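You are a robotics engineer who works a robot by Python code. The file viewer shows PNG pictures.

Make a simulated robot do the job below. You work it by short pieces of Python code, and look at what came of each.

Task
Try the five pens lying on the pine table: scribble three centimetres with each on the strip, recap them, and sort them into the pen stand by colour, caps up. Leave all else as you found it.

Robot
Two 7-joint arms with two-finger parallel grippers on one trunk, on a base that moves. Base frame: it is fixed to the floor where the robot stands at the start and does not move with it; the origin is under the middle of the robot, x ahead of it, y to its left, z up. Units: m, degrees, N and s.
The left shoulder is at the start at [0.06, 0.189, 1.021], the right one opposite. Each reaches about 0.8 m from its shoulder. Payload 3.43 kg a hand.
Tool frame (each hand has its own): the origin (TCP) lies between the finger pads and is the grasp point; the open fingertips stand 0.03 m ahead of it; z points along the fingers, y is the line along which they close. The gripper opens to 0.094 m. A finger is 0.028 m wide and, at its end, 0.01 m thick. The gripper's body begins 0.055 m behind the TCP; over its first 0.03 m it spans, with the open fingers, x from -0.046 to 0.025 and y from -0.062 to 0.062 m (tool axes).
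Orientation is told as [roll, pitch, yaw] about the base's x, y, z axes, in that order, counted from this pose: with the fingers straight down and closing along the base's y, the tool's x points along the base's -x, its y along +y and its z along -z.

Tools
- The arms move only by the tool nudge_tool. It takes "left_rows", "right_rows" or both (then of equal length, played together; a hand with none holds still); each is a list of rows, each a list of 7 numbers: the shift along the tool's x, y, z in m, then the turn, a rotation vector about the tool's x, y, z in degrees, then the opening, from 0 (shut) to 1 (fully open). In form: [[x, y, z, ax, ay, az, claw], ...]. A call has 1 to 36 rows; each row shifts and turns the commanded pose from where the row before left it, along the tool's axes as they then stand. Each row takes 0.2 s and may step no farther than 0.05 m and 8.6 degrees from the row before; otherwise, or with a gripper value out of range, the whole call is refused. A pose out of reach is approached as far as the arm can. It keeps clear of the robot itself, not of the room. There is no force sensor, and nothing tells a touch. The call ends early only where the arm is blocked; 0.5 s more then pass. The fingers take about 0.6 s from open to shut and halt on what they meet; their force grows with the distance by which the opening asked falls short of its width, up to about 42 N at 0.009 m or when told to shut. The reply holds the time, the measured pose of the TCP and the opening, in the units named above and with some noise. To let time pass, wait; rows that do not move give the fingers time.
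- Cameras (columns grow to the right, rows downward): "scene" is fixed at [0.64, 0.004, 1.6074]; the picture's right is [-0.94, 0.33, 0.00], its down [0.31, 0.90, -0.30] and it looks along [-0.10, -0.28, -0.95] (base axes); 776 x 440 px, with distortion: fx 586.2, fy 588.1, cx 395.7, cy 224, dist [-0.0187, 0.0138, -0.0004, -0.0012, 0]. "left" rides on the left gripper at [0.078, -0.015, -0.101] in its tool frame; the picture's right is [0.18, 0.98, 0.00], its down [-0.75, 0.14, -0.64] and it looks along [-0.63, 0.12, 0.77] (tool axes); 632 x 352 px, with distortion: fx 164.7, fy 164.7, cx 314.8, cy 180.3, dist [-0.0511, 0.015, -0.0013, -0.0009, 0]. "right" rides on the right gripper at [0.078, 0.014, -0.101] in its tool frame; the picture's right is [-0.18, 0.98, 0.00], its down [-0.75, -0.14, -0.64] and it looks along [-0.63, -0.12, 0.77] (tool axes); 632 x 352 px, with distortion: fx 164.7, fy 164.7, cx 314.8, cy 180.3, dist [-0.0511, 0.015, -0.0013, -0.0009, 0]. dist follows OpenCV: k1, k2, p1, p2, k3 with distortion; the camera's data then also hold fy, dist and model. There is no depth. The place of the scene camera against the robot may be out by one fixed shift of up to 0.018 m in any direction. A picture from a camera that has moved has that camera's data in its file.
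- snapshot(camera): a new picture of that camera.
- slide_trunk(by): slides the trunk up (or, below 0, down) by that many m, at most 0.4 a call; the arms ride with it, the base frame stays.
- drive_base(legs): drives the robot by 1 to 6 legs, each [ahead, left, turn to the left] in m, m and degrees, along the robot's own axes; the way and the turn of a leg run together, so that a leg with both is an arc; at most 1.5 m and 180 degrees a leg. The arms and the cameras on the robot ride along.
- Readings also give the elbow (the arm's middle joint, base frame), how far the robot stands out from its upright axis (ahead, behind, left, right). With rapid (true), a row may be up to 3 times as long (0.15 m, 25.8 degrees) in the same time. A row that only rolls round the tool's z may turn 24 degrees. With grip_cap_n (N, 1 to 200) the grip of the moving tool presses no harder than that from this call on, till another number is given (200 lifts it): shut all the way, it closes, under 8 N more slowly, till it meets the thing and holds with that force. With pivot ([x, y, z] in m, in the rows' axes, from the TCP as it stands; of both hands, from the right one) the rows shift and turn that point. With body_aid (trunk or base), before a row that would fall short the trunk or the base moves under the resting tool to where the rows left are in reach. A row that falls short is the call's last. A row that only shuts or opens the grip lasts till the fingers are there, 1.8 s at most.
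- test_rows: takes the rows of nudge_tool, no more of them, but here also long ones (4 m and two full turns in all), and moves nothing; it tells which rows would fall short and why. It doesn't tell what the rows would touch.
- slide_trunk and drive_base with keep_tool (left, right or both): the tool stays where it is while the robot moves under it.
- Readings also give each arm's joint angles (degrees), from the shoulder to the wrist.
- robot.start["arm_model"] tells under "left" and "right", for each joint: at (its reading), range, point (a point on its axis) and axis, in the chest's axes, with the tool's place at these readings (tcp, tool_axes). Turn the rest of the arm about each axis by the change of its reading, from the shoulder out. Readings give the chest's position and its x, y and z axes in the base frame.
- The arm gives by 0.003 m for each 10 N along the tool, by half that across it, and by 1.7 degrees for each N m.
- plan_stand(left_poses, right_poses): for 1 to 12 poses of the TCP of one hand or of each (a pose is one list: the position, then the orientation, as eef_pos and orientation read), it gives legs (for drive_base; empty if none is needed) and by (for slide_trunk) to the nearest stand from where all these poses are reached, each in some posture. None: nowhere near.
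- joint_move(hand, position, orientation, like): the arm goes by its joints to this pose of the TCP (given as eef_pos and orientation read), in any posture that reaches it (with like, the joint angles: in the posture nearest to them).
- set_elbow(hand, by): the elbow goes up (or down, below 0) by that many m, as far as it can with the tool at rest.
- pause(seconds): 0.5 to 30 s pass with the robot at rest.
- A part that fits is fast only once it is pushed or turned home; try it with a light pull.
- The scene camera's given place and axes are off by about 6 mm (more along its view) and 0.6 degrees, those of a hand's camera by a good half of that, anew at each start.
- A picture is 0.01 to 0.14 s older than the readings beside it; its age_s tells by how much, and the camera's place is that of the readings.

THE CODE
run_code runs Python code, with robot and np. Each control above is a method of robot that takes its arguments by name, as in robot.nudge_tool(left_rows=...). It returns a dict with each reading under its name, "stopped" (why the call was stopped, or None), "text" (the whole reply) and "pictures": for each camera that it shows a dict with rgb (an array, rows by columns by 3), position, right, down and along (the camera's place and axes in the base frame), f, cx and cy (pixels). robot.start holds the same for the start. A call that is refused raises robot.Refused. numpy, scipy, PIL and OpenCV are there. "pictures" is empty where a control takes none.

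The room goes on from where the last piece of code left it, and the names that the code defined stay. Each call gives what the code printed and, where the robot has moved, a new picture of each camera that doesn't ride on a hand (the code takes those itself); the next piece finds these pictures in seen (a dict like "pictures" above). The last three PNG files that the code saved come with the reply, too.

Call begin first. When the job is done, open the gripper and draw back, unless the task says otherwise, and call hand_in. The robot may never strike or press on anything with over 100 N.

Request:
begin()

```text
The code runs in /workdir/runs/start0.
time: 0.0
left_eef_pos: [0.4096, 0.0621, 0.9011]
left_orientation: [0.1, 0.1, 0.0]
left_grip_width: 0.0942
left_joint angles: [-19.9, 15.5, 19.9, 102.3, 0.0, 42.3, 19.9]
left_elbow: [0.2132, 0.1298, 1.284]
right_eef_pos: [0.34, -0.2376, 0.9951]
right_orientation: [0.0, 0.2, -0.1]
right_grip_width: 0.0938
right_joint angles: [9.8, -4.3, 11.8, 118.7, 0.0, 53.8, -9.8]
right_elbow: [0.1007, -0.1972, 1.3306]
trunk travel left (down, up): [-0.593, 0.397]
robot x, y, heading: [-0.004, 0.0035, 0.2]
stands out: [0.461, 0.23, 0.272, 0.299]
chest position: [0.0012, -0.0007, 1.0205]
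chest axes: [[1.0, 0.0, -0.001], [0.0, 1.0, 0.0004], [0.001, -0.0004, 1.0]]
at 0 s; pictures: scene
```

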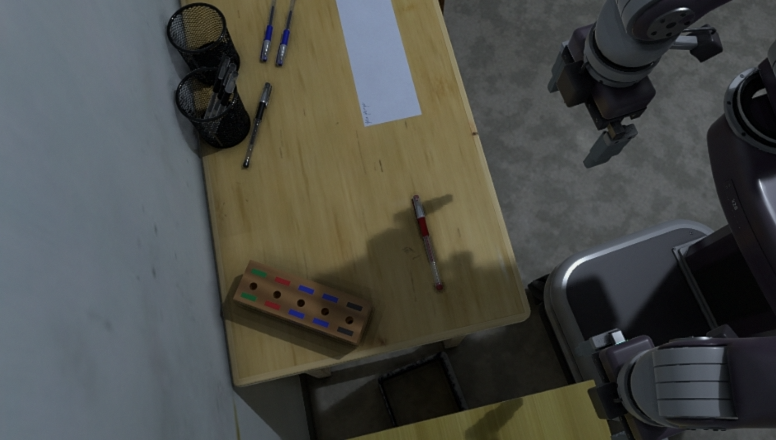

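```python
from PIL import Image
import cv2, json
def show(k):
    return k
print(robot.start.keys())
for k,v in robot.start.items():
    if k not in('pictures',): print(k, v)
for c,p in robot.start['pictures'].items():
    print(c,{k:v for k,v in p.items() if k!='rgb'})
for c in ['left','right']:
    r=robot.snapshot(camera=c)
    p=r['pictures'][c]
    print(c,{k:v for k,v in p.items() if k!='rgb'})
    Image.fromarray(p['rgb']).resize((1264,704),Image.LANCZOS).save(f'{c}.png')
Image.fromarray(robot.start['pictures']['scene']['rgb']).resize((1552,880),Image.LANCZOS).save('scene.png')
```

```text
dict_keys(['stopped', 'text', 'time', 'left_eef_pos', 'left_orientation', 'left_grip_width', 'left_joint angles', 'left_elbow', 'right_eef_pos', 'right_orientation', 'right_grip_width', 'right_joint angles', 'right_elbow', 'trunk travel left (down, up)', 'robot x, y, heading', 'stands out', 'chest position', 'chest axes', 'pictures', 'arm_model'])
stopped None
text time: 0.0
left_eef_pos: [0.4096, 0.0621, 0.9011]
left_orientation: [0.1, 0.1, 0.0]
left_grip_width: 0.0942
left_joint angles: [-19.9, 15.5, 19.9, 102.3, 0.0, 42.3, 19.9]
left_elbow: [0.2132, 0.1298, 1.284]
right_eef_pos: [0.34, -0.2376, 0.9951]
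right_orientation: [0.0, 0.2, -0.1]
right_grip_width: 0.0938
right_joint angles: [9.8, -4.3, 11.8, 118.7, 0.0, 53.8, -9.8]
right_elbow: [0.1007, -0.1972, 1.3306]
trunk travel left (down, up): [-0.593, 0.397]
robot x, y, heading: [-0.004, 0.0035, 0.2]
stands out: [0.461, 0.23, 0.272, 0.299]
chest position: [0.0012, -0.0007, 1.0205]
chest axes: [[1.0, 0.0, -0.001], [0.0, 1.0, 0.0004], [0.001, -0.0004, 1.0]]
time 0.0
left_eef_pos [0.4096, 0.0621, 0.9011]
left_orientation [0.1, 0.1, 0.0]
left_grip_width 0.0942
left_joint angles [-19.9, 15.5, 19.9, 102.3, 0.0, 42.3, 19.9]
left_elbow [0.2132, 0.1298, 1.284]
right_eef_pos [0.34, -0.2376, 0.9951]
right_orientation [0.0, 0.2, -0.1]
right_grip_width 0.0938
right_joint angles [9.8, -4.3, 11.8, 118.7, 0.0, 53.8, -9.8]
right_elbow [0.1007, -0.1972, 1.3306]
trunk travel left (down, up) [-0.593, 0.397]
robot x, y, heading [-0.004, 0.0035, 0.2]
stands out [0.461, 0.23, 0.272, 0.299]
chest position [0.0012, -0.0007, 1.0205]
chest axes [[1.0, 0.0, -0.001], [0.0, 1.0, 0.0004], [0.001, -0.0004, 1.0]]
arm_model {'left': {'at': [-19.93, 15.47, 19.93, 102.31, -0.01, 42.3, 19.93], 'range': [[-129.0, 129.0], [-18.0, 155.0], [-26.0, 95.0], [2.0, 147.0], [-164.0, 164.0], [-115.0, 55.0], [-172.0, 172.0]], 'point': [[0.059, 0.1892, -0.0996], [0.0589, 0.1893, 0.0004], [0.0986, 0.1749, 0.1534], [0.2115, 0.134, 0.2629], [0.2904, 0.1054, 0.2223], [0.4069, 0.0631, 0.0864], [0.407, 0.0631, 0.0164]], 'axis': [[-0.001, 0.0004, 1.0], [0.3408, 0.9401, -0.0001], [0.3408, 0.9401, -0.0001], [0.3408, 0.9401, -0.0001], [-0.6334, 0.2297, 0.7389], [0.3409, 0.9401, 0.0], [-0.001, 0.0003, 1.0]], 'slides': [False, False, False, False, False, False, False], 'tcp': [0.4071, 0.0631, -0.1186], 'tool_axes': [[-1.0, 0.0001, -0.001], [0.0001, 1.0, -0.0003], [0.001, -0.0003, -1.0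]]}, 'right': {'at': [9.79, -4.32, 11.84, 118.66, -0.01, 53.81, -9.79], 'range': [[-129.0, 129.0], [-18.0, 155.0], [-26.0, 95.0], [2.0, 147.0], [-164.0, 164.0], [-115.0, 55.0], [-172.0, 172.0]], 'point': [[0.059, -0.1884, -0.0995], [0.0589, -0.1884, 0.0005], [0.047, -0.1863, 0.1588], [0.1012, -0.1956, 0.3118], [0.1902, -0.2109, 0.2888], [0.3366, -0.2362, 0.1803], [0.3367, -0.2363, 0.1103]], 'axis': [[0.001, -0.0004, -1.0], [0.17, 0.9854, -0.0003], [0.17, 0.9854, -0.0003], [0.17, 0.9854, -0.0003], [0.796, -0.1375, -0.5895], [0.1699, 0.9855, -0.0003], [0.0011, -0.0005, -1.0]], 'slides': [False, False, False, False, False, False, False], 'tcp': [0.3369, -0.2363, -0.0247], 'tool_axes': [[-1.0, -0.0001, -0.0011], [-0.0001, 1.0, -0.0005], [0.0011, -0.0005, -1.0]]}}
scene {'position': array([0.64  , 0.004 , 1.6074]), 'right': array([-0.9442,  0.3293,  0.    ]), 'down': array([ 0.3145,  0.9016, -0.2969]), 'along': array([-0.0978, -0.2804, -0.9549]), 'f': 586.2, 'cx': 395.7, 'cy': 224.0, 'fy': 588.1, 'dist': array([-0.0187,  0.0138, -0.0004, -0.0012,  0.    ]), 'model': 'radial', 'age_s': 0.064}
right {'position': array([ 0.2607, -0.2237,  1.0949]), 'right': array([0.1817, 0.9833, 0.0013]), 'down': array([ 0.754 , -0.1401,  0.6417]), 'along': array([ 0.6312, -0.1156, -0.767 ]), 'f': 164.7, 'cx': 314.8, 'cy': 180.3, 'fy': 164.7, 'dist': array([-0.0511,  0.015 , -0.0013, -0.0009,  0.    ]), 'model': 'radial', 'age_s': 0.048}
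left {'position': array([0.3324, 0.047 , 1.0025]), 'right': array([-1.837e-01,  9.830e-01,  6.000e-04]), 'down': array([0.754 , 0.1404, 0.6416]), 'along': array([ 0.6306,  0.1184, -0.767 ]), 'f': 164.7, 'cx': 314.8, 'cy': 180.3, 'fy': 164.7, 'dist': array([-0.0511,  0.015 , -0.0013, -0.0009,  0.    ]), 'model': 'radial', 'age_s': 0.022}
left {'position': array([0.3324, 0.047 , 1.0025]), 'right': array([-1.837e-01,  9.830e-01,  6.000e-04]), 'down': array([0.754 , 0.1404, 0.6416]), 'along': array([ 0.6306,  0.1184, -0.767 ]), 'f': 164.7, 'cx': 314.8, 'cy': 180.3, 'fy': 164.7, 'dist': array([-0.0511,  0.015 , -0.0013, -0.0009,  0.    ]), 'model': 'radial', 'age_s': 0.022}
right {'position': array([ 0.2607, -0.2237,  1.0949]), 'right': array([0.1817, 0.9833, 0.0013]), 'down': array([ 0.754 , -0.1401,  0.6417]), 'along': array([ 0.6312, -0.1156, -0.767 ]), 'f': 164.7, 'cx': 314.8, 'cy': 180.3, 'fy': 164.7, 'dist': array([-0.0511,  0.015 , -0.0013, -0.0009,  0.    ]), 'model': 'radial', 'age_s': 0.048}
at 0 s; pictures: left.png, right.png, scene.png
```

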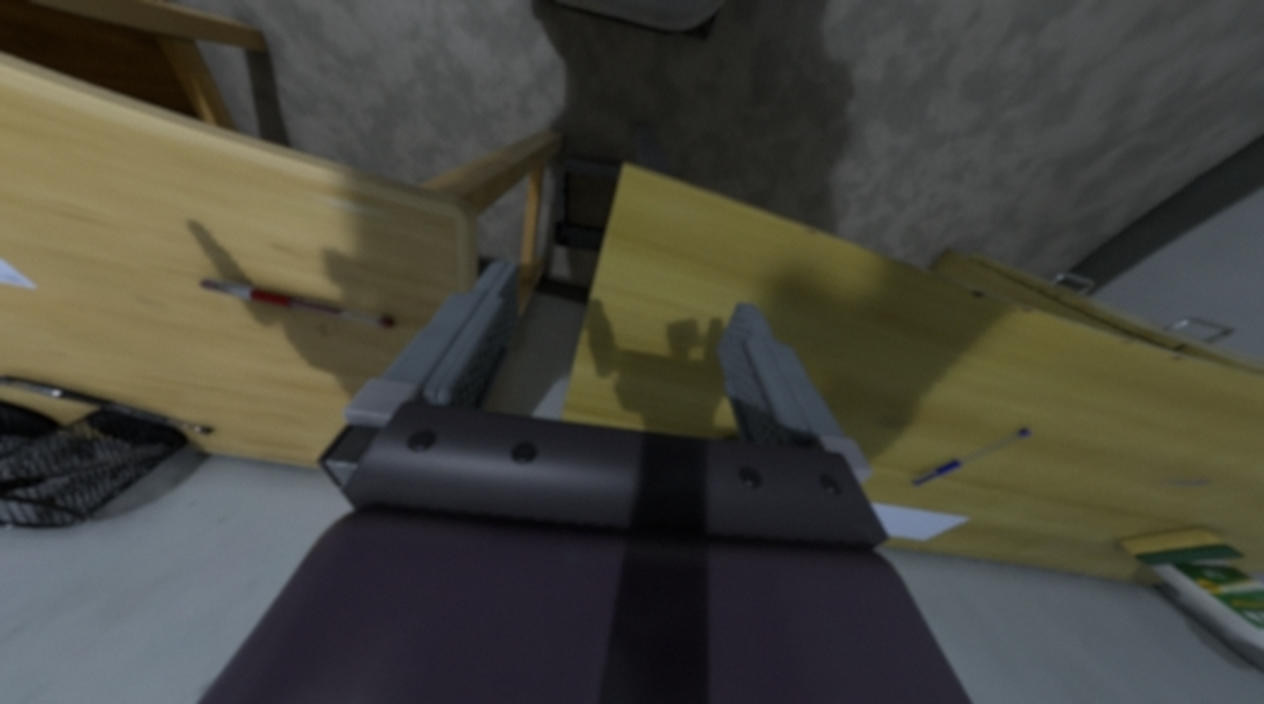

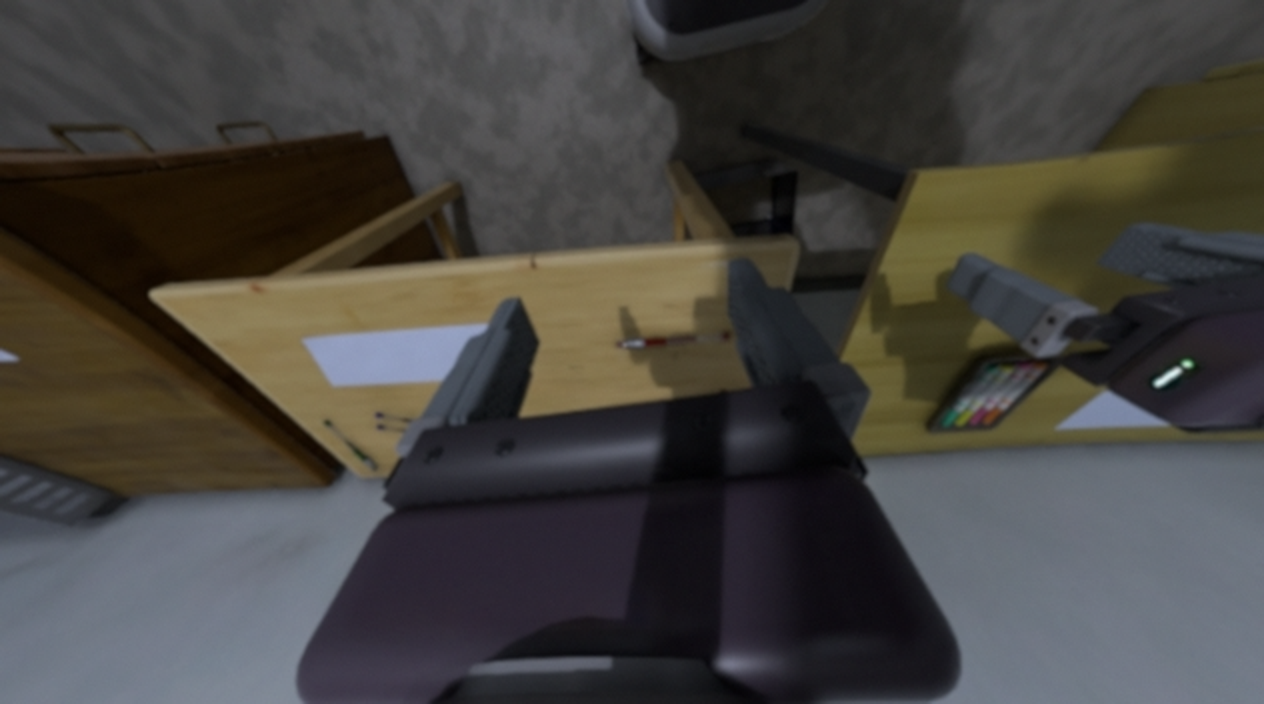

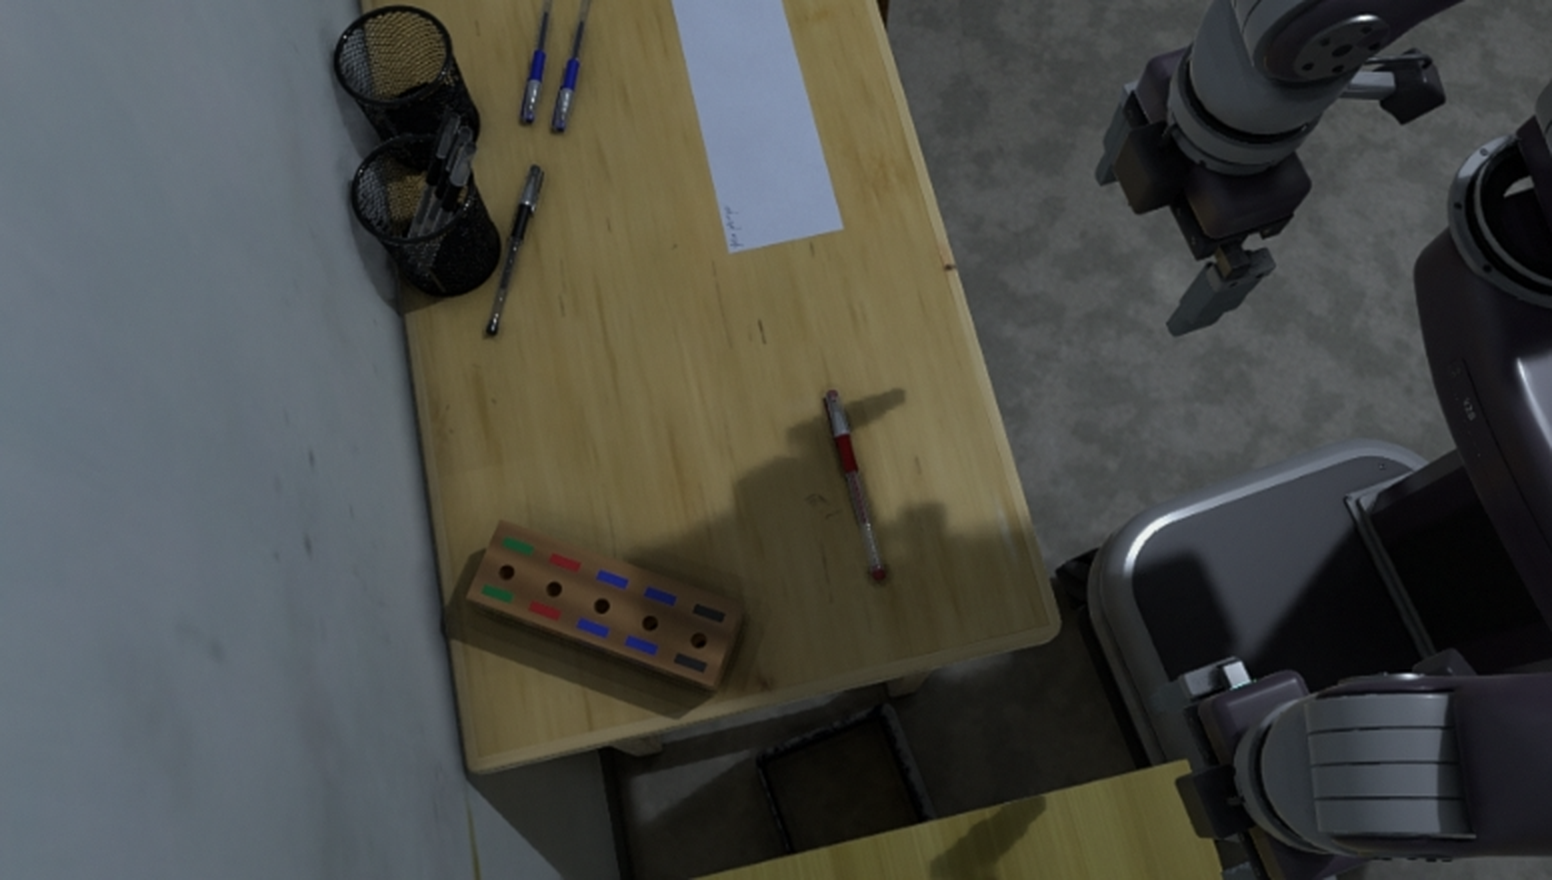

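```python
lib = r'''
import numpy as np, cv2
from PIL import Image, ImageDraw
from scipy.spatial.transform import Rotation as Rot
np.set_printoptions(precision=4, suppress=True, linewidth=150)
R0=np.diag([-1.,1.,-1.])
def ori2R(o): return Rot.from_euler('xyz',o,degrees=True).as_matrix()@R0
def R2ori(R): return Rot.from_matrix(R@R0.T).as_euler('xyz',degrees=True)
def unit(v):
    v=np.array(v,float); return v/np.linalg.norm(v)
def Kof(p): return np.array([[p['f'],0,p['cx']],[0,p.get('fy',p['f']),p['cy']],[0,0,1.]])
def Rc(p): return np.array([p['right'],p['down'],p['along']]).T
def ray(p,uv):
    n=cv2.undistortPointsIter(np.array([[uv]],float),Kof(p),np.array(p['dist'],float),None,None,(cv2.TERM_CRITERIA_COUNT|cv2.TERM_CRITERIA_EPS,100,1e-9))[0,0]
    return np.array(p['position'],float), unit(Rc(p)@np.array([n[0],n[1],1.]))
def onz(p,uv,z):
    o,d=ray(p,uv); return o+d*(z-o[2])/d[2]
def proj(p,X):
    X=np.atleast_2d(np.array(X,float)); c=(X-p['position'])@Rc(p)
    uv,_=cv2.projectPoints(c.reshape(-1,1,3),np.zeros(3),np.zeros(3),Kof(p),np.array(p['dist'],float))
    uv=uv.reshape(-1,2)
    return uv[0] if len(uv)==1 else uv
def tri(obs):
    A=np.zeros((3,3));b=np.zeros(3);rs=[]
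    for p,uv in obs:
        o,d=ray(p,uv);M=np.eye(3)-np.outer(d,d);A+=M;b+=M@o;rs.append((o,M))
    X=np.linalg.solve(A,b)
    return X,[float(np.linalg.norm(M@(X-o))) for o,M in rs]
def snap(c): return robot.snapshot(camera=c)['pictures'][c]
def crop(p,box=None,s=2,name='a.png',gain=1.0,grid=0,marks=None):
    im=p['rgb'] if isinstance(p,dict) else p
    if box is None: box=(0,0,im.shape[1],im.shape[0])
    x0,y0,x1,y1=[int(round(b)) for b in box]
    x0=max(x0,0);y0=max(y0,0);x1=min(x1,im.shape[1]);y1=min(y1,im.shape[0])
    a=im[y0:y1,x0:x1].astype(float)
    if gain!=1: a=255*(a/255)**(1/gain)
    I=Image.fromarray(np.clip(a,0,255).astype(np.uint8)).resize((int((x1-x0)*s),int((y1-y0)*s)),Image.BICUBIC)
    d=ImageDraw.Draw(I)
    if grid:
        for x in range((x0//grid+1)*grid,x1,grid):
            X=(x-x0+.5)*s; d.line([X,0,X,8],fill=(255,255,0)); d.text((X+2,8),str(x),fill=(255,255,0))
            for y in range((y0//grid+1)*grid,y1,grid):
                Y=(y-y0+.5)*s; d.point([(X,Y),(X+1,Y),(X,Y+1),(X-1,Y),(X,Y-1)],fill=(255,255,0))
        for y in range((y0//grid+1)*grid,y1,grid):
            Y=(y-y0+.5)*s; d.line([0,Y,8,Y],fill=(255,255,0)); d.text((10,Y-5),str(y),fill=(255,255,0))
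    if marks is not None:
        for m in np.atleast_2d(marks):
            X=(m[0]-x0+.5)*s;Y=(m[1]-y0+.5)*s
            d.line([X-5,Y,X+5,Y],fill=(0,255,255));d.line([X,Y-5,X,Y+5],fill=(0,255,255))
    if name: I.save(name)
    return I
'''
open('lib.py','w').write(lib)
exec(lib)
S0=robot.start['pictures']['scene']; L0=snap('left'); Rr0=snap('right')
print(tri([(S0,(416,196)),(L0,(101,142)),(Rr0,(308,172))]))
print(tri([(S0,(439,289)),(L0,(196,161)),(Rr0,(365,168))]))
print(tri([(S0,(421,114.5)),(L0,(18,144))]))
crop(S0,(380,180,480,310),8,'a.png',1.3,10)
crop(S0,(160,0,320,180),6,'b.png',1.3,10)
crop(S0,(210,240,390,370),7,'c.png',1.3,10)
```

```text
(array([ 0.5109, -0.2816,  0.7581]), [0.004479105921882841, 0.00566758287501247, 0.005931706825185848])
(array([ 0.5274, -0.1359,  0.753 ]), [0.005187827283834322, 0.0038528183219433214, 0.005366307338928587])
(array([ 0.4914, -0.3557,  0.8096]), [0.032851671334258044, 0.032851671334257995])
at 0 s; pictures: a.png, b.png, c.png
```

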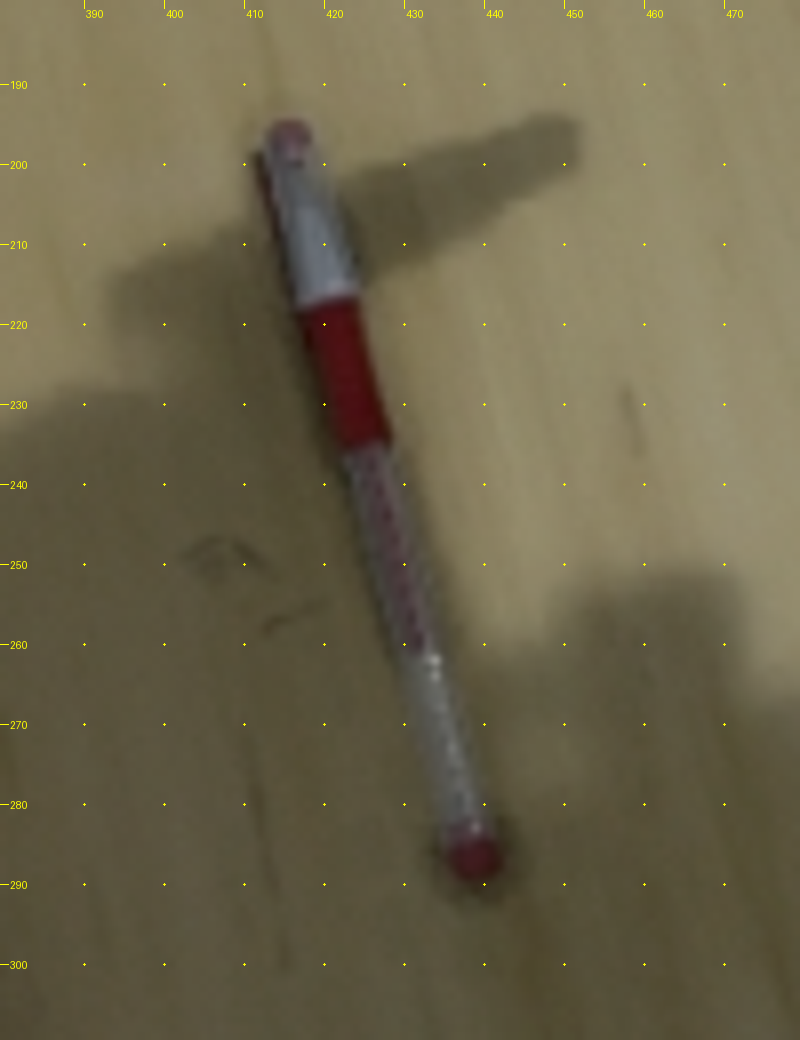

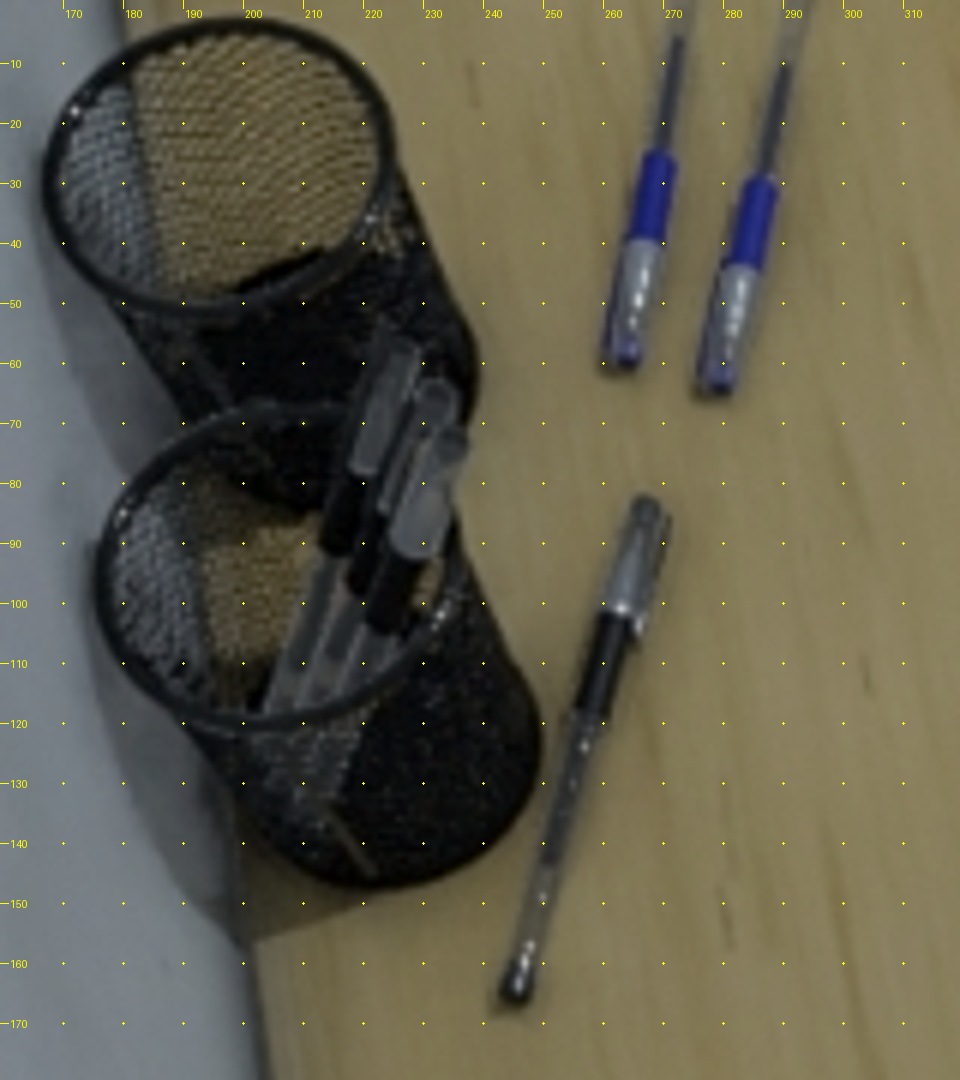

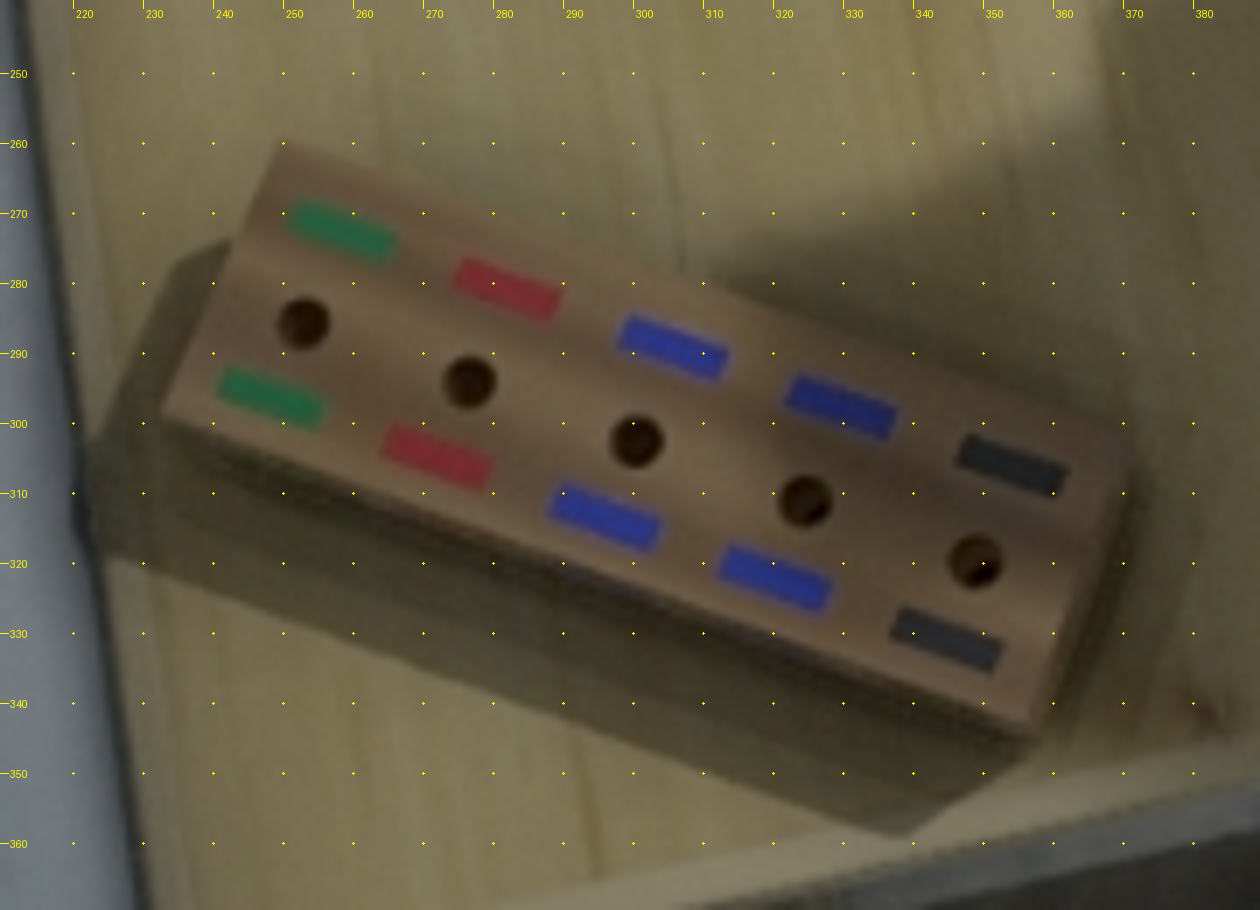

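```python
zt=0.75
for n,uv,z in [('red cap',(415.5,195),.755),('red tail',(439,289.5),.755),('blk cap',(267.5,82),.755),('blk tail',(245,167),.755),
 ('b1 cap',(263,61.5),.755),('b1 grip',(269.5,25),.755),('b2 cap',(278.5,65.5),.755),('b2 grip',(286,29),.755),
 ('paper1',(421,114.5),zt),('paper2',(364.5,126),zt),('paper top1',(390,0),zt),('paper top2',(336,0),zt),
 ('corner near',(531,319),zt),('corner far',(235,388),zt),('edge near top',(438,0),zt),('edge far',(202,160),zt),
 ('cup1 base',(222,122),zt),('cup1 top',(206,94),.85),('cup2 top',(196,28),.85),
 ('hg',(253,285.7),.79),('hr',(276.7,294),.79),('hb',(300.5,302.5),.79),('hb2',(324.7,311),.79),('hk',(349,319.8),.79)]:
    print(n,onz(S0,uv,z))
for n,uv in [('green a',(163,210)),('green b',(188,235)),('paper',(152,169.5)),('paper',(166,193)),('corner',(75,146)),('corner',(180,238)),('b',(188,207)),('b',(189,213.5)),('corner',(398,119))]:
    print(n,onz(Rr0,uv,.752))
crop(Rr0,(60,120,260,260),6,'a.png',1.2,10)
```

```text
red cap [ 0.5084 -0.2804  0.755 ]
red tail [ 0.5256 -0.1302  0.755 ]
blk cap [ 0.6717 -0.5465  0.755 ]
blk tail [ 0.7454 -0.4125  0.755 ]
b1 cap [ 0.6684 -0.5863  0.755 ]
b1 grip [ 0.6391 -0.6515  0.755 ]
b2 cap [ 0.6461 -0.5704  0.755 ]
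b2 grip [ 0.6147 -0.6346  0.755 ]
paper1 [ 0.452  -0.4098  0.75  ]
paper2 [ 0.5453 -0.4204  0.75  ]
paper top1 [ 0.4273 -0.6354  0.75  ]
paper top2 [ 0.5161 -0.6663  0.75  ]
corner near [ 0.4132 -0.0458  0.75  ]
corner far [ 0.846  -0.0941  0.75  ]
edge near top [ 0.3483 -0.608   0.75  ]
edge far [ 0.8074 -0.449   0.75  ]
cup1 base [ 0.7611 -0.5034  0.75  ]
cup1 top [ 0.7579 -0.4957  0.85  ]
cup2 top [ 0.7456 -0.6102  0.85  ]
hg [ 0.7769 -0.2164  0.79  ]
hr [ 0.7485 -0.194   0.79  ]
hb [ 0.7202 -0.1714  0.79  ]
hb2 [ 0.6917 -0.1489  0.79  ]
hk [ 0.6634 -0.1261  0.79  ]
green a [ 0.5782 -0.7949  0.752 ]
green b [ 0.7276 -0.8138  0.752 ]
paper [ 0.4277 -0.6941  0.752 ]
paper [ 0.5109 -0.7233  0.752 ]
corner [ 0.3354 -0.8171  0.752 ]
corner [ 0.7422 -0.8625  0.752 ]
b [ 0.5793 -0.6989  0.752 ]
b [ 0.6095 -0.7183  0.752 ]
corner [ 0.41   -0.0729  0.752 ]
at 0 s; pictures: a.png
```

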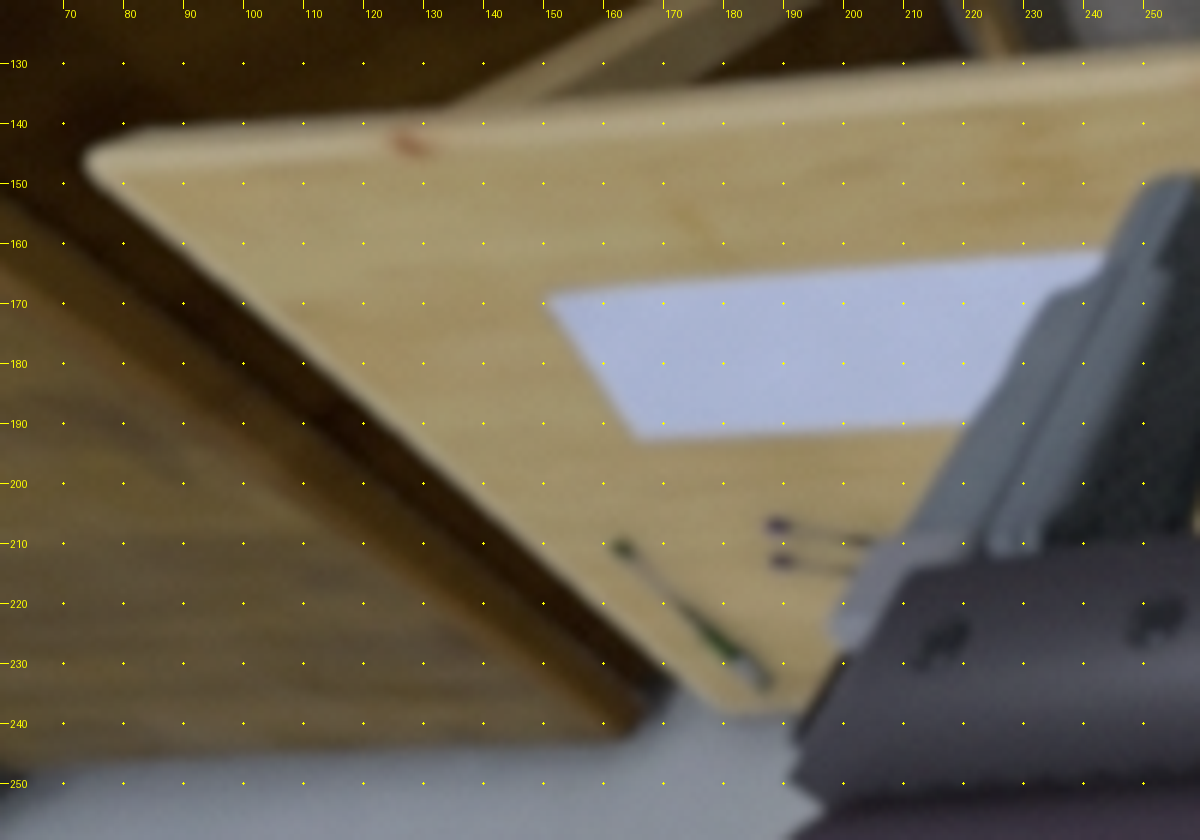

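```python
rs=[robot.snapshot(camera='left') for i in range(12)]
print(rs[0].keys()); print(rs[0]['text'])
for k in ['left_eef_pos','left_orientation','right_eef_pos','right_orientation','left_grip_width','left_joint angles','robot x, y, heading','chest position','time']:
    if k in rs[0]:
        a=np.array([r[k] for r in rs]); print(k,a.mean(0),a.std(0))
a=np.array([r['pictures']['left']['position'] for r in rs]); print(a.mean(0),a.std(0))
a=np.array([r['pictures']['left']['along'] for r in rs]); print(a.mean(0),a.std(0))
a=np.array([r['pictures']['left']['rgb'] for r in rs]).astype(float); print(a.std(0).mean())
```

```text
dict_keys(['stopped', 'text', 'taken', 'pictures'])
taken
[0.3324 0.047  1.0025] [0. 0. 0.]
[ 0.6306  0.1184 -0.767 ] [0. 0. 0.]
2.933514655667898
at 0 s; pictures: none, as the robot has not moved
```

```python
rs=[robot.pause(seconds=0.5) for i in range(10)]
print(rs[0].keys()); print(rs[0]['text'])
for k in ['left_eef_pos','left_orientation','right_eef_pos','right_orientation','left_grip_width','left_joint angles','robot x, y, heading','chest position','time']:
    if k in rs[0]:
        a=np.array([r[k] for r in rs]); print(k,a.mean(0),a.std(0))
r=robot.nudge_tool(left_rows=[[0.03,0.05,-0.04,0,0,0,1]]*2+[[0,0.03,-0.02,0,0,0,1]])
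print(r['text']); print(r['pictures'].keys())
```

```text
dict_keys(['stopped', 'text', 'time', 'left_eef_pos', 'left_orientation', 'left_grip_width', 'left_joint angles', 'left_elbow', 'right_eef_pos', 'right_orientation', 'right_grip_width', 'right_joint angles', 'right_elbow', 'trunk travel left (down, up)', 'robot x, y, heading', 'stands out', 'chest position', 'chest axes', 'pictures'])
time: 0.5
left_eef_pos: [0.4096, 0.062, 0.9013]
left_orientation: [0.2, 0.1, 0.0]
left_grip_width: 0.0942
left_joint angles: [-19.9, 15.5, 19.9, 102.3, 0.0, 42.4, 19.9]
left_elbow: [0.2132, 0.1298, 1.284]
right_eef_pos: [0.3401, -0.2378, 0.9953]
right_orientation: [0.0, 0.2, -0.1]
right_grip_width: 0.0938
right_joint angles: [9.8, -4.3, 11.8, 118.6, 0.0, 53.9, -9.8]
right_elbow: [0.1007, -0.1972, 1.3306]
trunk travel left (down, up): [-0.593, 0.397]
robot x, y, heading: [-0.004, 0.0035, 0.2]
stands out: [0.461, 0.23, 0.272, 0.299]
chest position: [0.0012, -0.0007, 1.0205]
chest axes: [[1.0, 0.0, -0.0011], [0.0, 1.0, 0.0005], [0.0011, -0.0005, 1.0]]
left_eef_pos [0.4096 0.062  0.9013] [0. 0. 0.]
left_orientation [0.2 0.1 0. ] [0. 0. 0.]
right_eef_pos [ 0.3401 -0.2378  0.9953] [0. 0. 0.]
right_orientation [ 0.   0.2 -0.1] [0. 0. 0.]
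left_grip_width 0.09420000000000002 1.3877787807814457e-17
left_joint angles [-19.9  15.5  19.9 102.3   0.   42.4  19.9] [0. 0. 0. 0. 0. 0. 0.]
robot x, y, heading [-0.004   0.0035  0.2   ] [0. 0. 0.]
chest position [ 0.0012 -0.0007  1.0205] [0. 0. 0.]
time 2.8 1.479864858694874
Traceback (most recent call last):
  File "code5", line 7, in <module>
    r=robot.nudge_tool(left_rows=[[0.03,0.05,-0.04,0,0,0,1]]*2+[[0,0.03,-0.02,0,0,0,1]])
Refused: row 1 steps farther than a row can; nothing moved
at 5 s; pictures: scene
```

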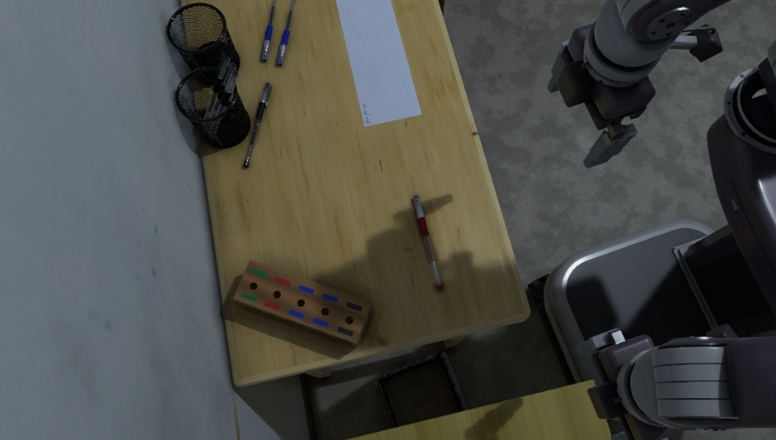

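```python
lib2 = r'''
from scipy.spatial.transform import Slerp
def meas(h,r=None):
    r=r or ST['last']; return np.array(r[h+'_eef_pos'],float), ori2R(r[h+'_orientation'])
def sync(h=None):
    for k in ([h] if h else ['left','right']):
        CMD[k]=list(meas(k))
def interp(p0,Ra,p1,Rb,n):
    rv=Rot.from_matrix(Ra.T@Rb).as_rotvec()
    return [(p0+(p1-p0)*i/n, Ra@Rot.from_rotvec(rv*i/n).as_matrix()) for i in range(1,n+1)]
def nsteps(p0,Ra,p1,Rb,step,astep):
    a=np.degrees(Rot.from_matrix(Ra.T@Rb).magnitude())
    return max(1,int(np.ceil(np.linalg.norm(p1-p0)/step-1e-6)),int(np.ceil(a/astep-1e-6)))
def torows(p,R,poses,claw):
    rows=[]
    for q,Q in poses:
        rows.append([float(x) for x in list(R.T@(q-p))+list(Rot.from_matrix(R.T@Q).as_rotvec(degrees=True))+[claw]]); p,R=q,Q
    return rows
def report(r,hs=('left','right')):
    for h in hs:
        p,R=meas(h,r); e=(p-CMD[h][0])*1000; ea=Rot.from_matrix(R@CMD[h][1].T).as_rotvec(degrees=True)
        print(h[0].upper(),p,r[h+'_orientation'],'w',r[h+'_grip_width'],'err mm',e.round(1),'deg',ea.round(1),'J',r[h+'_joint angles'])
    if r['stopped']: print('STOPPED',r['stopped'])
def play(paths,quiet=False,**kw):
    # paths: dict hand->list of poses (equal length)
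    n=len(next(iter(paths.values()))); r=None
    for i in range(0,n,36):
        a={h+'_rows':torows(CMD[h][0],CMD[h][1],ps[i:i+36],CLAW[h]) for h,ps in paths.items()}
        r=robot.nudge_tool(**a,**kw); ST['last']=r
        for h,ps in paths.items(): CMD[h]=[ps[i:i+36][-1][0].copy(),ps[i:i+36][-1][1].copy()]
        LOG.append({h:(CMD[h][0].copy(),CMD[h][1].copy())+meas(h,r) for h in CMD})
        bad=r['stopped'] or any(np.linalg.norm(meas(h,r)[0]-CMD[h][0])>0.008 for h in paths)
        if bad:
            report(r,list(paths)); print(r['text'])
            for h in paths: sync(h)
            raise RuntimeError('move stopped or fell short')
    if not quiet: report(r,list(paths))
    return r
def path(h,wps,step=0.035,astep=7):
    p,R=CMD[h]; out=[]
    for q,Q in wps:
        q=p if q is None else np.array(q,float); Q=R if Q is None else Q
        out+=interp(p,R,q,Q,nsteps(p,R,q,Q,step,astep)); p,R=q,Q
    return out
def go(h,p=None,R=None,claw=None,step=0.035,astep=7,**kw):
    if claw is not None: CLAW[h]=claw
    return play({h:path(h,[(p,R)],step,astep)},**kw)
def via(h,wps,claw=None,step=0.035,astep=7,**kw):
    if claw is not None: CLAW[h]=claw
    return play({h:path(h,wps,step,astep)},**kw)
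def rel(h,d,**kw): return go(h,CMD[h][0]+np.array(d,float),**kw)
def grip(h,claw,**kw):
    CLAW[h]=claw
    return play({h:[tuple(CMD[h])]},**kw)
def test(h,wps):
    ps=path(h,wps,0.1,20)
    r=robot.test_rows(**{h+'_rows':torows(CMD[h][0],CMD[h][1],ps,CLAW[h])}); return r['text']
def Rzx(z,x):
    z=unit(z); x=unit(np.array(x,float)-z*np.dot(x,z)); return np.array([x,np.cross(z,x),z]).T
def avgsnap(c,n=6):
    ps=[snap(c) for i in range(n)]; p=dict(ps[-1]); p['rgb']=np.mean([q['rgb'] for q in ps],0)
    p['cam']=c
    if c in CMD: p['cmd']=(CMD[c][0].copy(),CMD[c][1].copy()); p['meas']=meas(c)
    return p
'''
open('lib2.py','w').write(lib2)
ST={'last':rs[-1]}; CMD={}; CLAW={'left':1.,'right':1.}; LOG=[]
exec(lib2); sync()
r=go('left',[0.34,0.2376,0.995]); print(r['pictures'].keys())
r=robot.drive_base(legs=[[0.0,-0.42,0],[0.0,0,-6.5]]); ST['last']=r; print(r['text']); sync()
```

```text
L [0.3386 0.2384 0.9946] [0.1, 0.1, 0.0] w 0.0942 err mm [-1.4  0.8 -0.4] deg [-0.1  0.   0. ] J [10.1, -5.6, 14.6, 117.1, -0.1, 53.9, -10.0]
dict_keys([])
time: 10.8
left_eef_pos: [0.3632, -0.2015, 0.9939]
left_orientation: [0.1, 0.1, -6.1]
left_grip_width: 0.0942
left_joint angles: [10.1, -5.6, 14.7, 117.1, -0.1, 53.9, -10.0]
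left_elbow: [0.1242, -0.219, 1.3306]
right_eef_pos: [0.3131, -0.6729, 0.9961]
right_orientation: [-0.1, 0.1, -6.0]
right_grip_width: 0.0938
right_joint angles: [9.8, -4.8, 12.9, 118.1, 0.0, 53.8, -9.8]
right_elbow: [0.0821, -0.6083, 1.3314]
trunk travel left (down, up): [-0.594, 0.396]
robot x, y, heading: [0.0036, -0.3987, -6.0]
stands out: [0.385, 0.243, 0.301, 0.299]
chest position: [0.0032, -0.4019, 1.0228]
chest axes: [[0.9944, -0.1054, -0.0006], [0.1054, 0.9944, -0.0003], [0.0007, 0.0003, 1.0]]
at 11 s; pictures: scene
```

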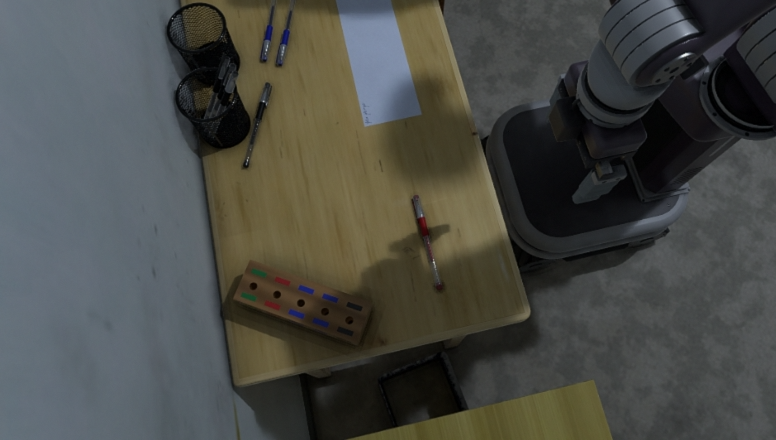

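```python
Rd=ori2R([0,0,-6.5])
go('right',[0.56,-0.73,0.90],Rd); pR=avgsnap('right')
go('left',[0.66,-0.17,0.89],Rd); pL=avgsnap('left')
crop(pR,None,2.4,'a.png',1.2,20); crop(pL,None,2.4,'b.png',1.2,20)
```

```text
R [ 0.4854 -0.7141  0.9267] [0.0, 0.0, -6.5] w 0.0938 err mm [-74.6  15.9  26.7] deg [-0.  0.  0.] J [8.9, 32.5, 7.9, 83.7, 0.0, 55.7, -8.4]
time: 13.3
left_eef_pos: [0.3633, -0.2017, 0.994]
left_orientation: [0.1, 0.1, -6.0]
left_grip_width: 0.0942
left_joint angles: [10.1, -6.8, 16.9, 116.1, 0.0, 53.9, -10.1]
left_elbow: [0.1244, -0.2201, 1.3314]
right_eef_pos: [0.4854, -0.7141, 0.9267]
right_orientation: [0.0, 0.0, -6.5]
right_grip_width: 0.0938
right_joint angles: [8.9, 32.5, 7.9, 83.7, 0.0, 55.7, -8.4]
right_elbow: [0.2515, -0.648, 1.2567]
right hand out of reach, approached as far as the arm can: row 6 (row 6: joint 6 at its end (1 is at the shoulder); short by 0.012 m and 0.0 degrees)
right joints allow a turn about the tool's z of: [180.0, -160.0]
trunk travel left (down, up): [-0.594, 0.396]
robot x, y, heading: [0.0037, -0.3987, -6.0]
stands out: [0.56, 0.243, 0.3, 0.322]
chest position: [0.0027, -0.4022, 1.0229]
chest axes: [[0.9945, -0.1049, -0.0013], [0.1049, 0.9945, 0.0001], [0.0013, -0.0002, 1.0]]
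Traceback (most recent call last):
  File "code7", line 3, in <module>
    go('right',[0.56,-0.73,0.90],Rd); pR=avgsnap('right')
    ~~^^^^^^^^^^^^^^^^^^^^^^^^^^^^^^
RuntimeError: move stopped or fell short
at 13 s; pictures: scene
```

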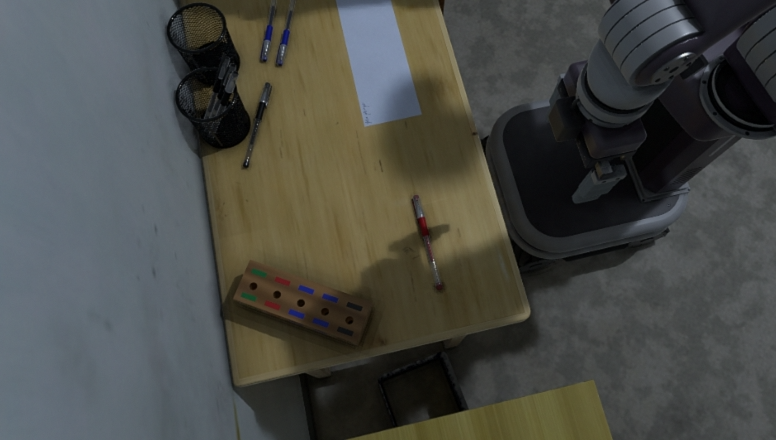

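```python
lib3=r'''
from scipy.optimize import least_squares
AM=robot.start['arm_model']
def chest(r=None):
    r=r or ST['last']; return np.array(r['chest position']), np.array(r['chest axes']).T
def fk(h,q,ch=None,pts=False):
    m=AM[h]; T=np.eye(4); P=[]
    for i in range(7):
        a=unit(m['axis'][i]); p=np.array(m['point'][i]); P.append(T[:3,:3]@p+T[:3,3])
        Rr=Rot.from_rotvec(a*np.radians(q[i]-m['at'][i])).as_matrix(); E=np.eye(4);E[:3,:3]=Rr;E[:3,3]=p-Rr@p; T=T@E
    c,C=ch or chest()
    p=c+C@(T[:3,:3]@np.array(m['tcp'])+T[:3,3]); R=C@T[:3,:3]@np.array(m['tool_axes']).T
    if pts: return p,R,np.array([c+C@x for x in P])
    return p,R
def ik(h,p,R,q0,ch=None,w=0.0003):
    rg=np.array(AM[h]['range']); q0=np.clip(np.array(q0,float),rg[:,0]+1.01,rg[:,1]-1.01)
    def f(q):
        a,A=fk(h,q,ch); return np.r_[(a-p)*10,Rot.from_matrix(A@R.T).as_rotvec(),w*0.1*(q[2]-25)]
    s=least_squares(f,q0,bounds=(rg[:,0]+1,rg[:,1]-1),max_nfev=60)
    return s.x, np.linalg.norm(s.fun[:6])
def iks(h,p,R,ch=None):
    out=[]
    for j5 in(-130,-60,0,60,130):
        for j7 in(-120,0,120):
            q,e=ik(h,np.array(p,float),R,[0,20,20,90,j5,-30 if abs(j5)>20 else 20,j7],ch)
            if e<0.01 and not any(np.abs(q-o)[[0,4,6]].max()<15 for o in out): out.append(q.round(0))
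    return out
'''
open('lib3.py','w').write(lib3); exec(lib3)
for h in ['left','right']:
    p,R=fk(h,ST['last'][h+'_joint angles']); print(p,R2ori(R),meas(h)[0])
pR=avgsnap('right'); pL=avgsnap('left')
crop(pR,None,2.4,'a.png',1.3,20); crop(pL,None,2.4,'b.png',1.5,20)
print(onz(seen['scene'],(488,150),0.25))
```

```text
[ 0.362  -0.2001  0.9943] [-0.0361  0.1078 -6.0199] [ 0.3633 -0.2017  0.994 ]
[ 0.4849 -0.7138  0.9276] [-0.0438 -0.1776 -6.5211] [ 0.4854 -0.7141  0.9267]
[ 0.2165 -0.502   0.25  ]
at 13 s; pictures: a.png, b.png
```

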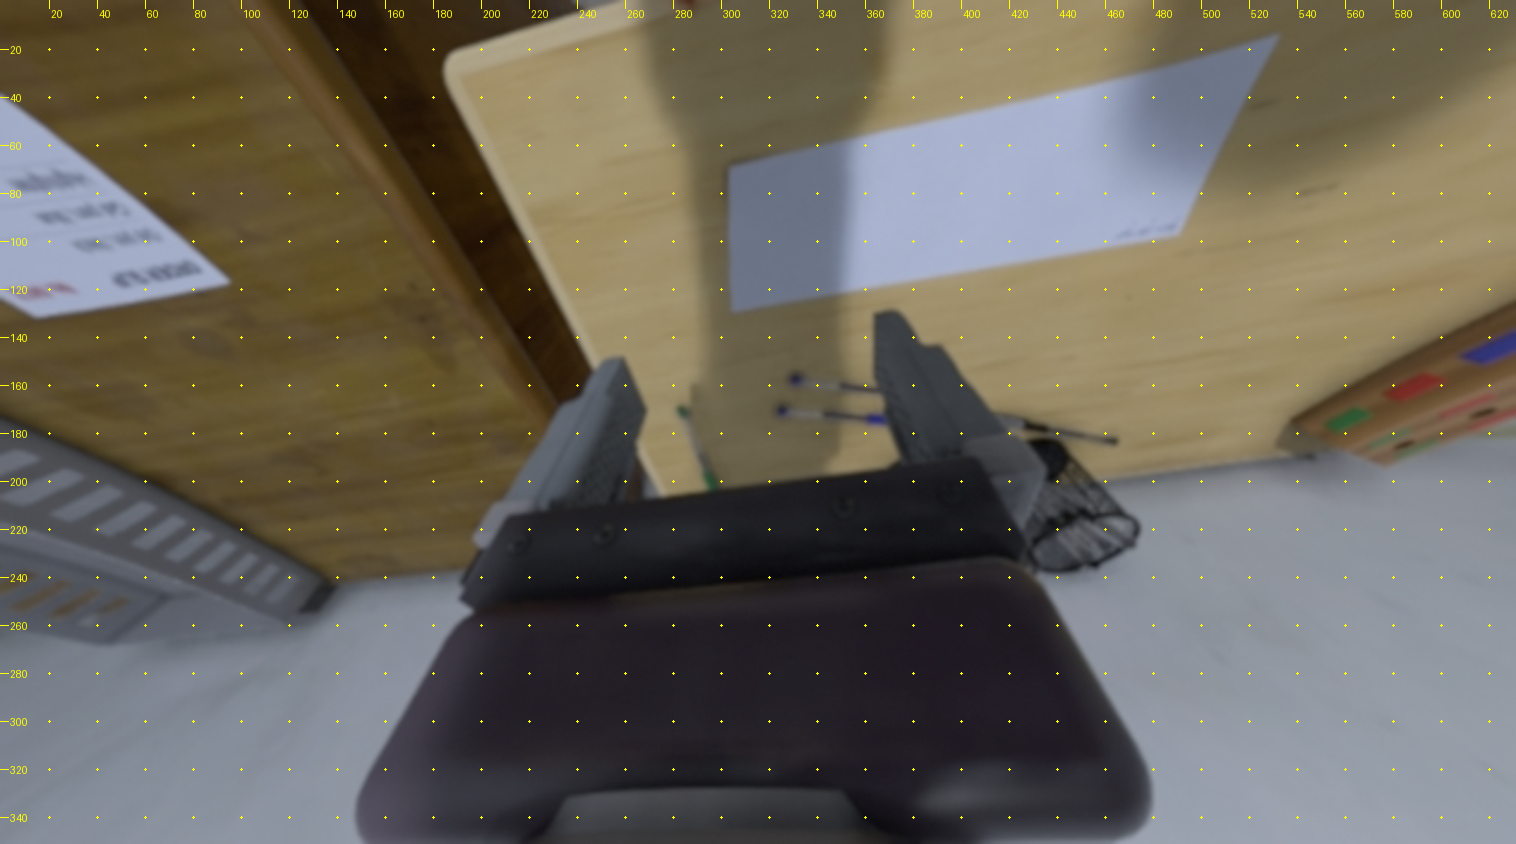

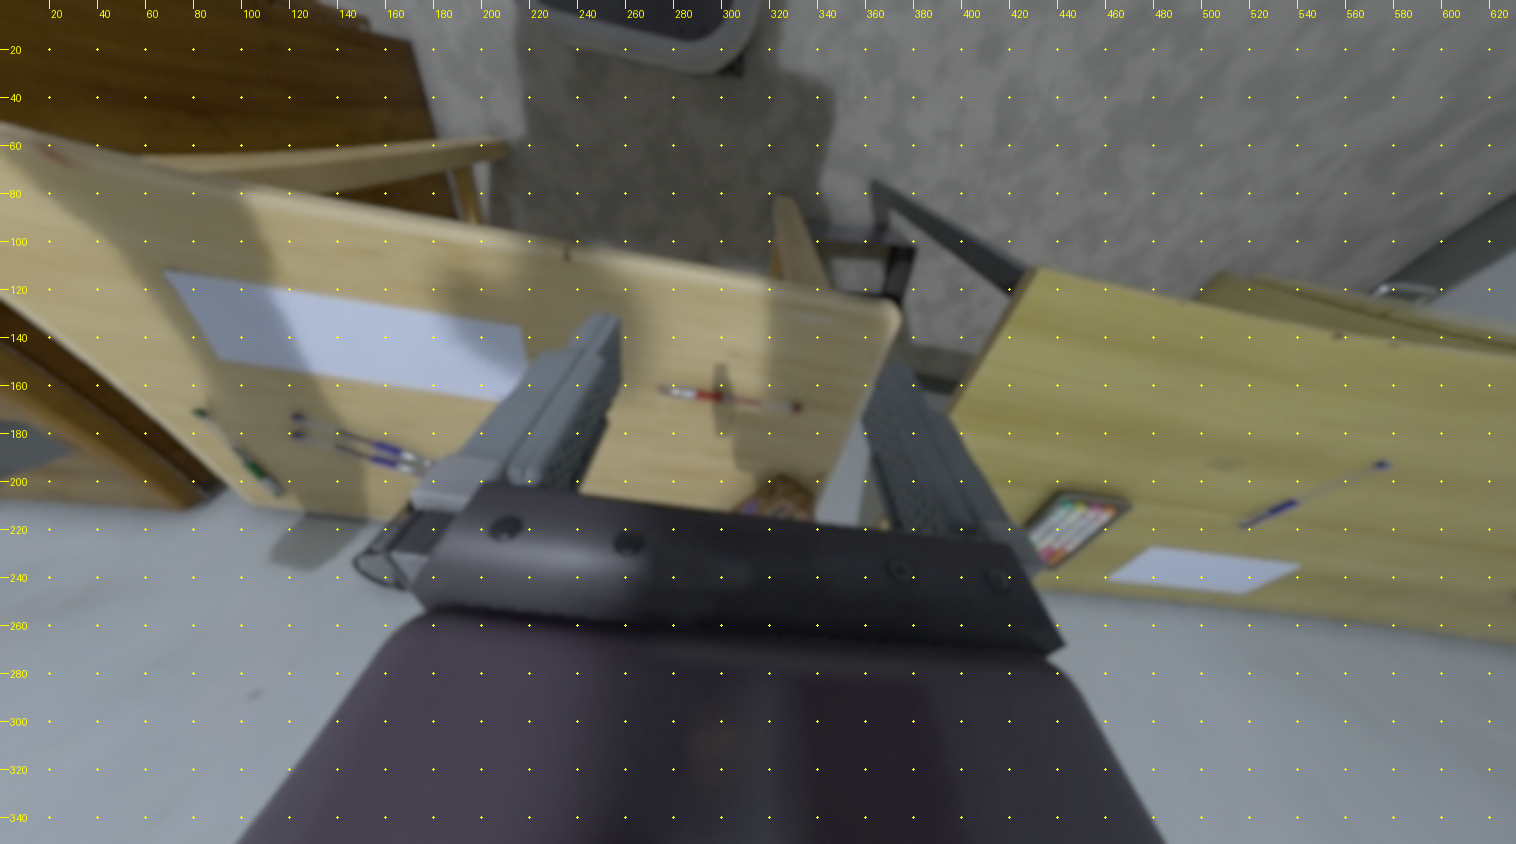

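```python
def az(a,el=0): return np.array([np.cos(np.radians(a))*np.cos(np.radians(el)),np.sin(np.radians(a))*np.cos(np.radians(el)),np.sin(np.radians(el))])
up=np.array([0,0,1.])
C0=chest()[1]
for bx,bz in [(0.10,1.13)]:
    ch=(np.array([bx,-0.41,bz]),C0)
    print('stand',bx,bz)
    P={'pick red':('right',[0.515,-0.22,0.781],Rzx(-up,az(-96.5))),
       'pick stage':('right',[0.55,-0.35,0.781],Rzx(-up,az(180))),
       'pick blue':('right',[0.62,-0.69,0.781],Rzx(-up,az(65))),
       'pick blue rev':('right',[0.62,-0.69,0.781],Rzx(-up,az(245))),
       'pick green rev':('right',[0.63,-0.80,0.781],Rzx(-up,az(173))),
       'write40':('right',[0.49,-0.5,0.80],Rzx(az(40,-45),-up)),
       'write0':('right',[0.49,-0.5,0.80],Rzx(az(0,-45),-up)),
       'capR up':('right',[0.56,-0.40,0.95],Rzx(az(45),up)),
       'capL up':('left',[0.56,-0.40,0.99],Rzx(az(-50),up)),
       'capR dn':('right',[0.56,-0.40,1.0],Rzx(az(45),-up)),
       'capL dn':('left',[0.56,-0.40,0.96],Rzx(az(-50),-up)),
       'stand g':('right',[0.76,-0.236,0.86],Rzx(az(51.6),up)),
       'stand k':('right',[0.647,-0.146,0.86],Rzx(az(51.6),up)),
       'black L':('left',[0.745,-0.41,0.775],Rzx(az(-118.8,-50),az(-118.8))),
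       'black L2':('left',[0.745,-0.41,0.775],Rzx(az(-118.8,-50),-az(-118.8))),
       }
    for k,(h,p,R) in P.items(): print(k,[list(map(int,q)) for q in iks(h,p,R,ch)])
```

```text
stand 0.1 1.13
pick red [[-52, 72, 22, 36, 0, 50, -38]]
pick stage [[-38, 62, 21, 63, 0, 34, 32]]
pick blue [[4, 61, 25, 58, 0, 36, 105]]
pick blue rev [[4, 62, 24, 58, 0, 36, -75]]
pick green rev [[16, 73, 12, 49, 0, 45, -15]]
write40 [[-8, 54, 27, 117, -30, -60, -13]]
write0 [[-33, 53, 29, 117, 21, -63, 10]]
capR up []
capL up [[3, 1, 92, 75, -47, -82, -171], [3, 46, 25, 122, -47, -98, 171]]
capR dn [[-18, 42, 27, 115, -33, -94, -2]]
capL dn [[3, 51, 27, 117, -48, -100, -11]]
stand g []
stand k [[-44, 85, 25, 34, -17, -55, -170], [-44, 84, 28, 30, 163, 54, 10]]
black L []
black L2 []
at 13 s; pictures: none, as the robot has not moved
```

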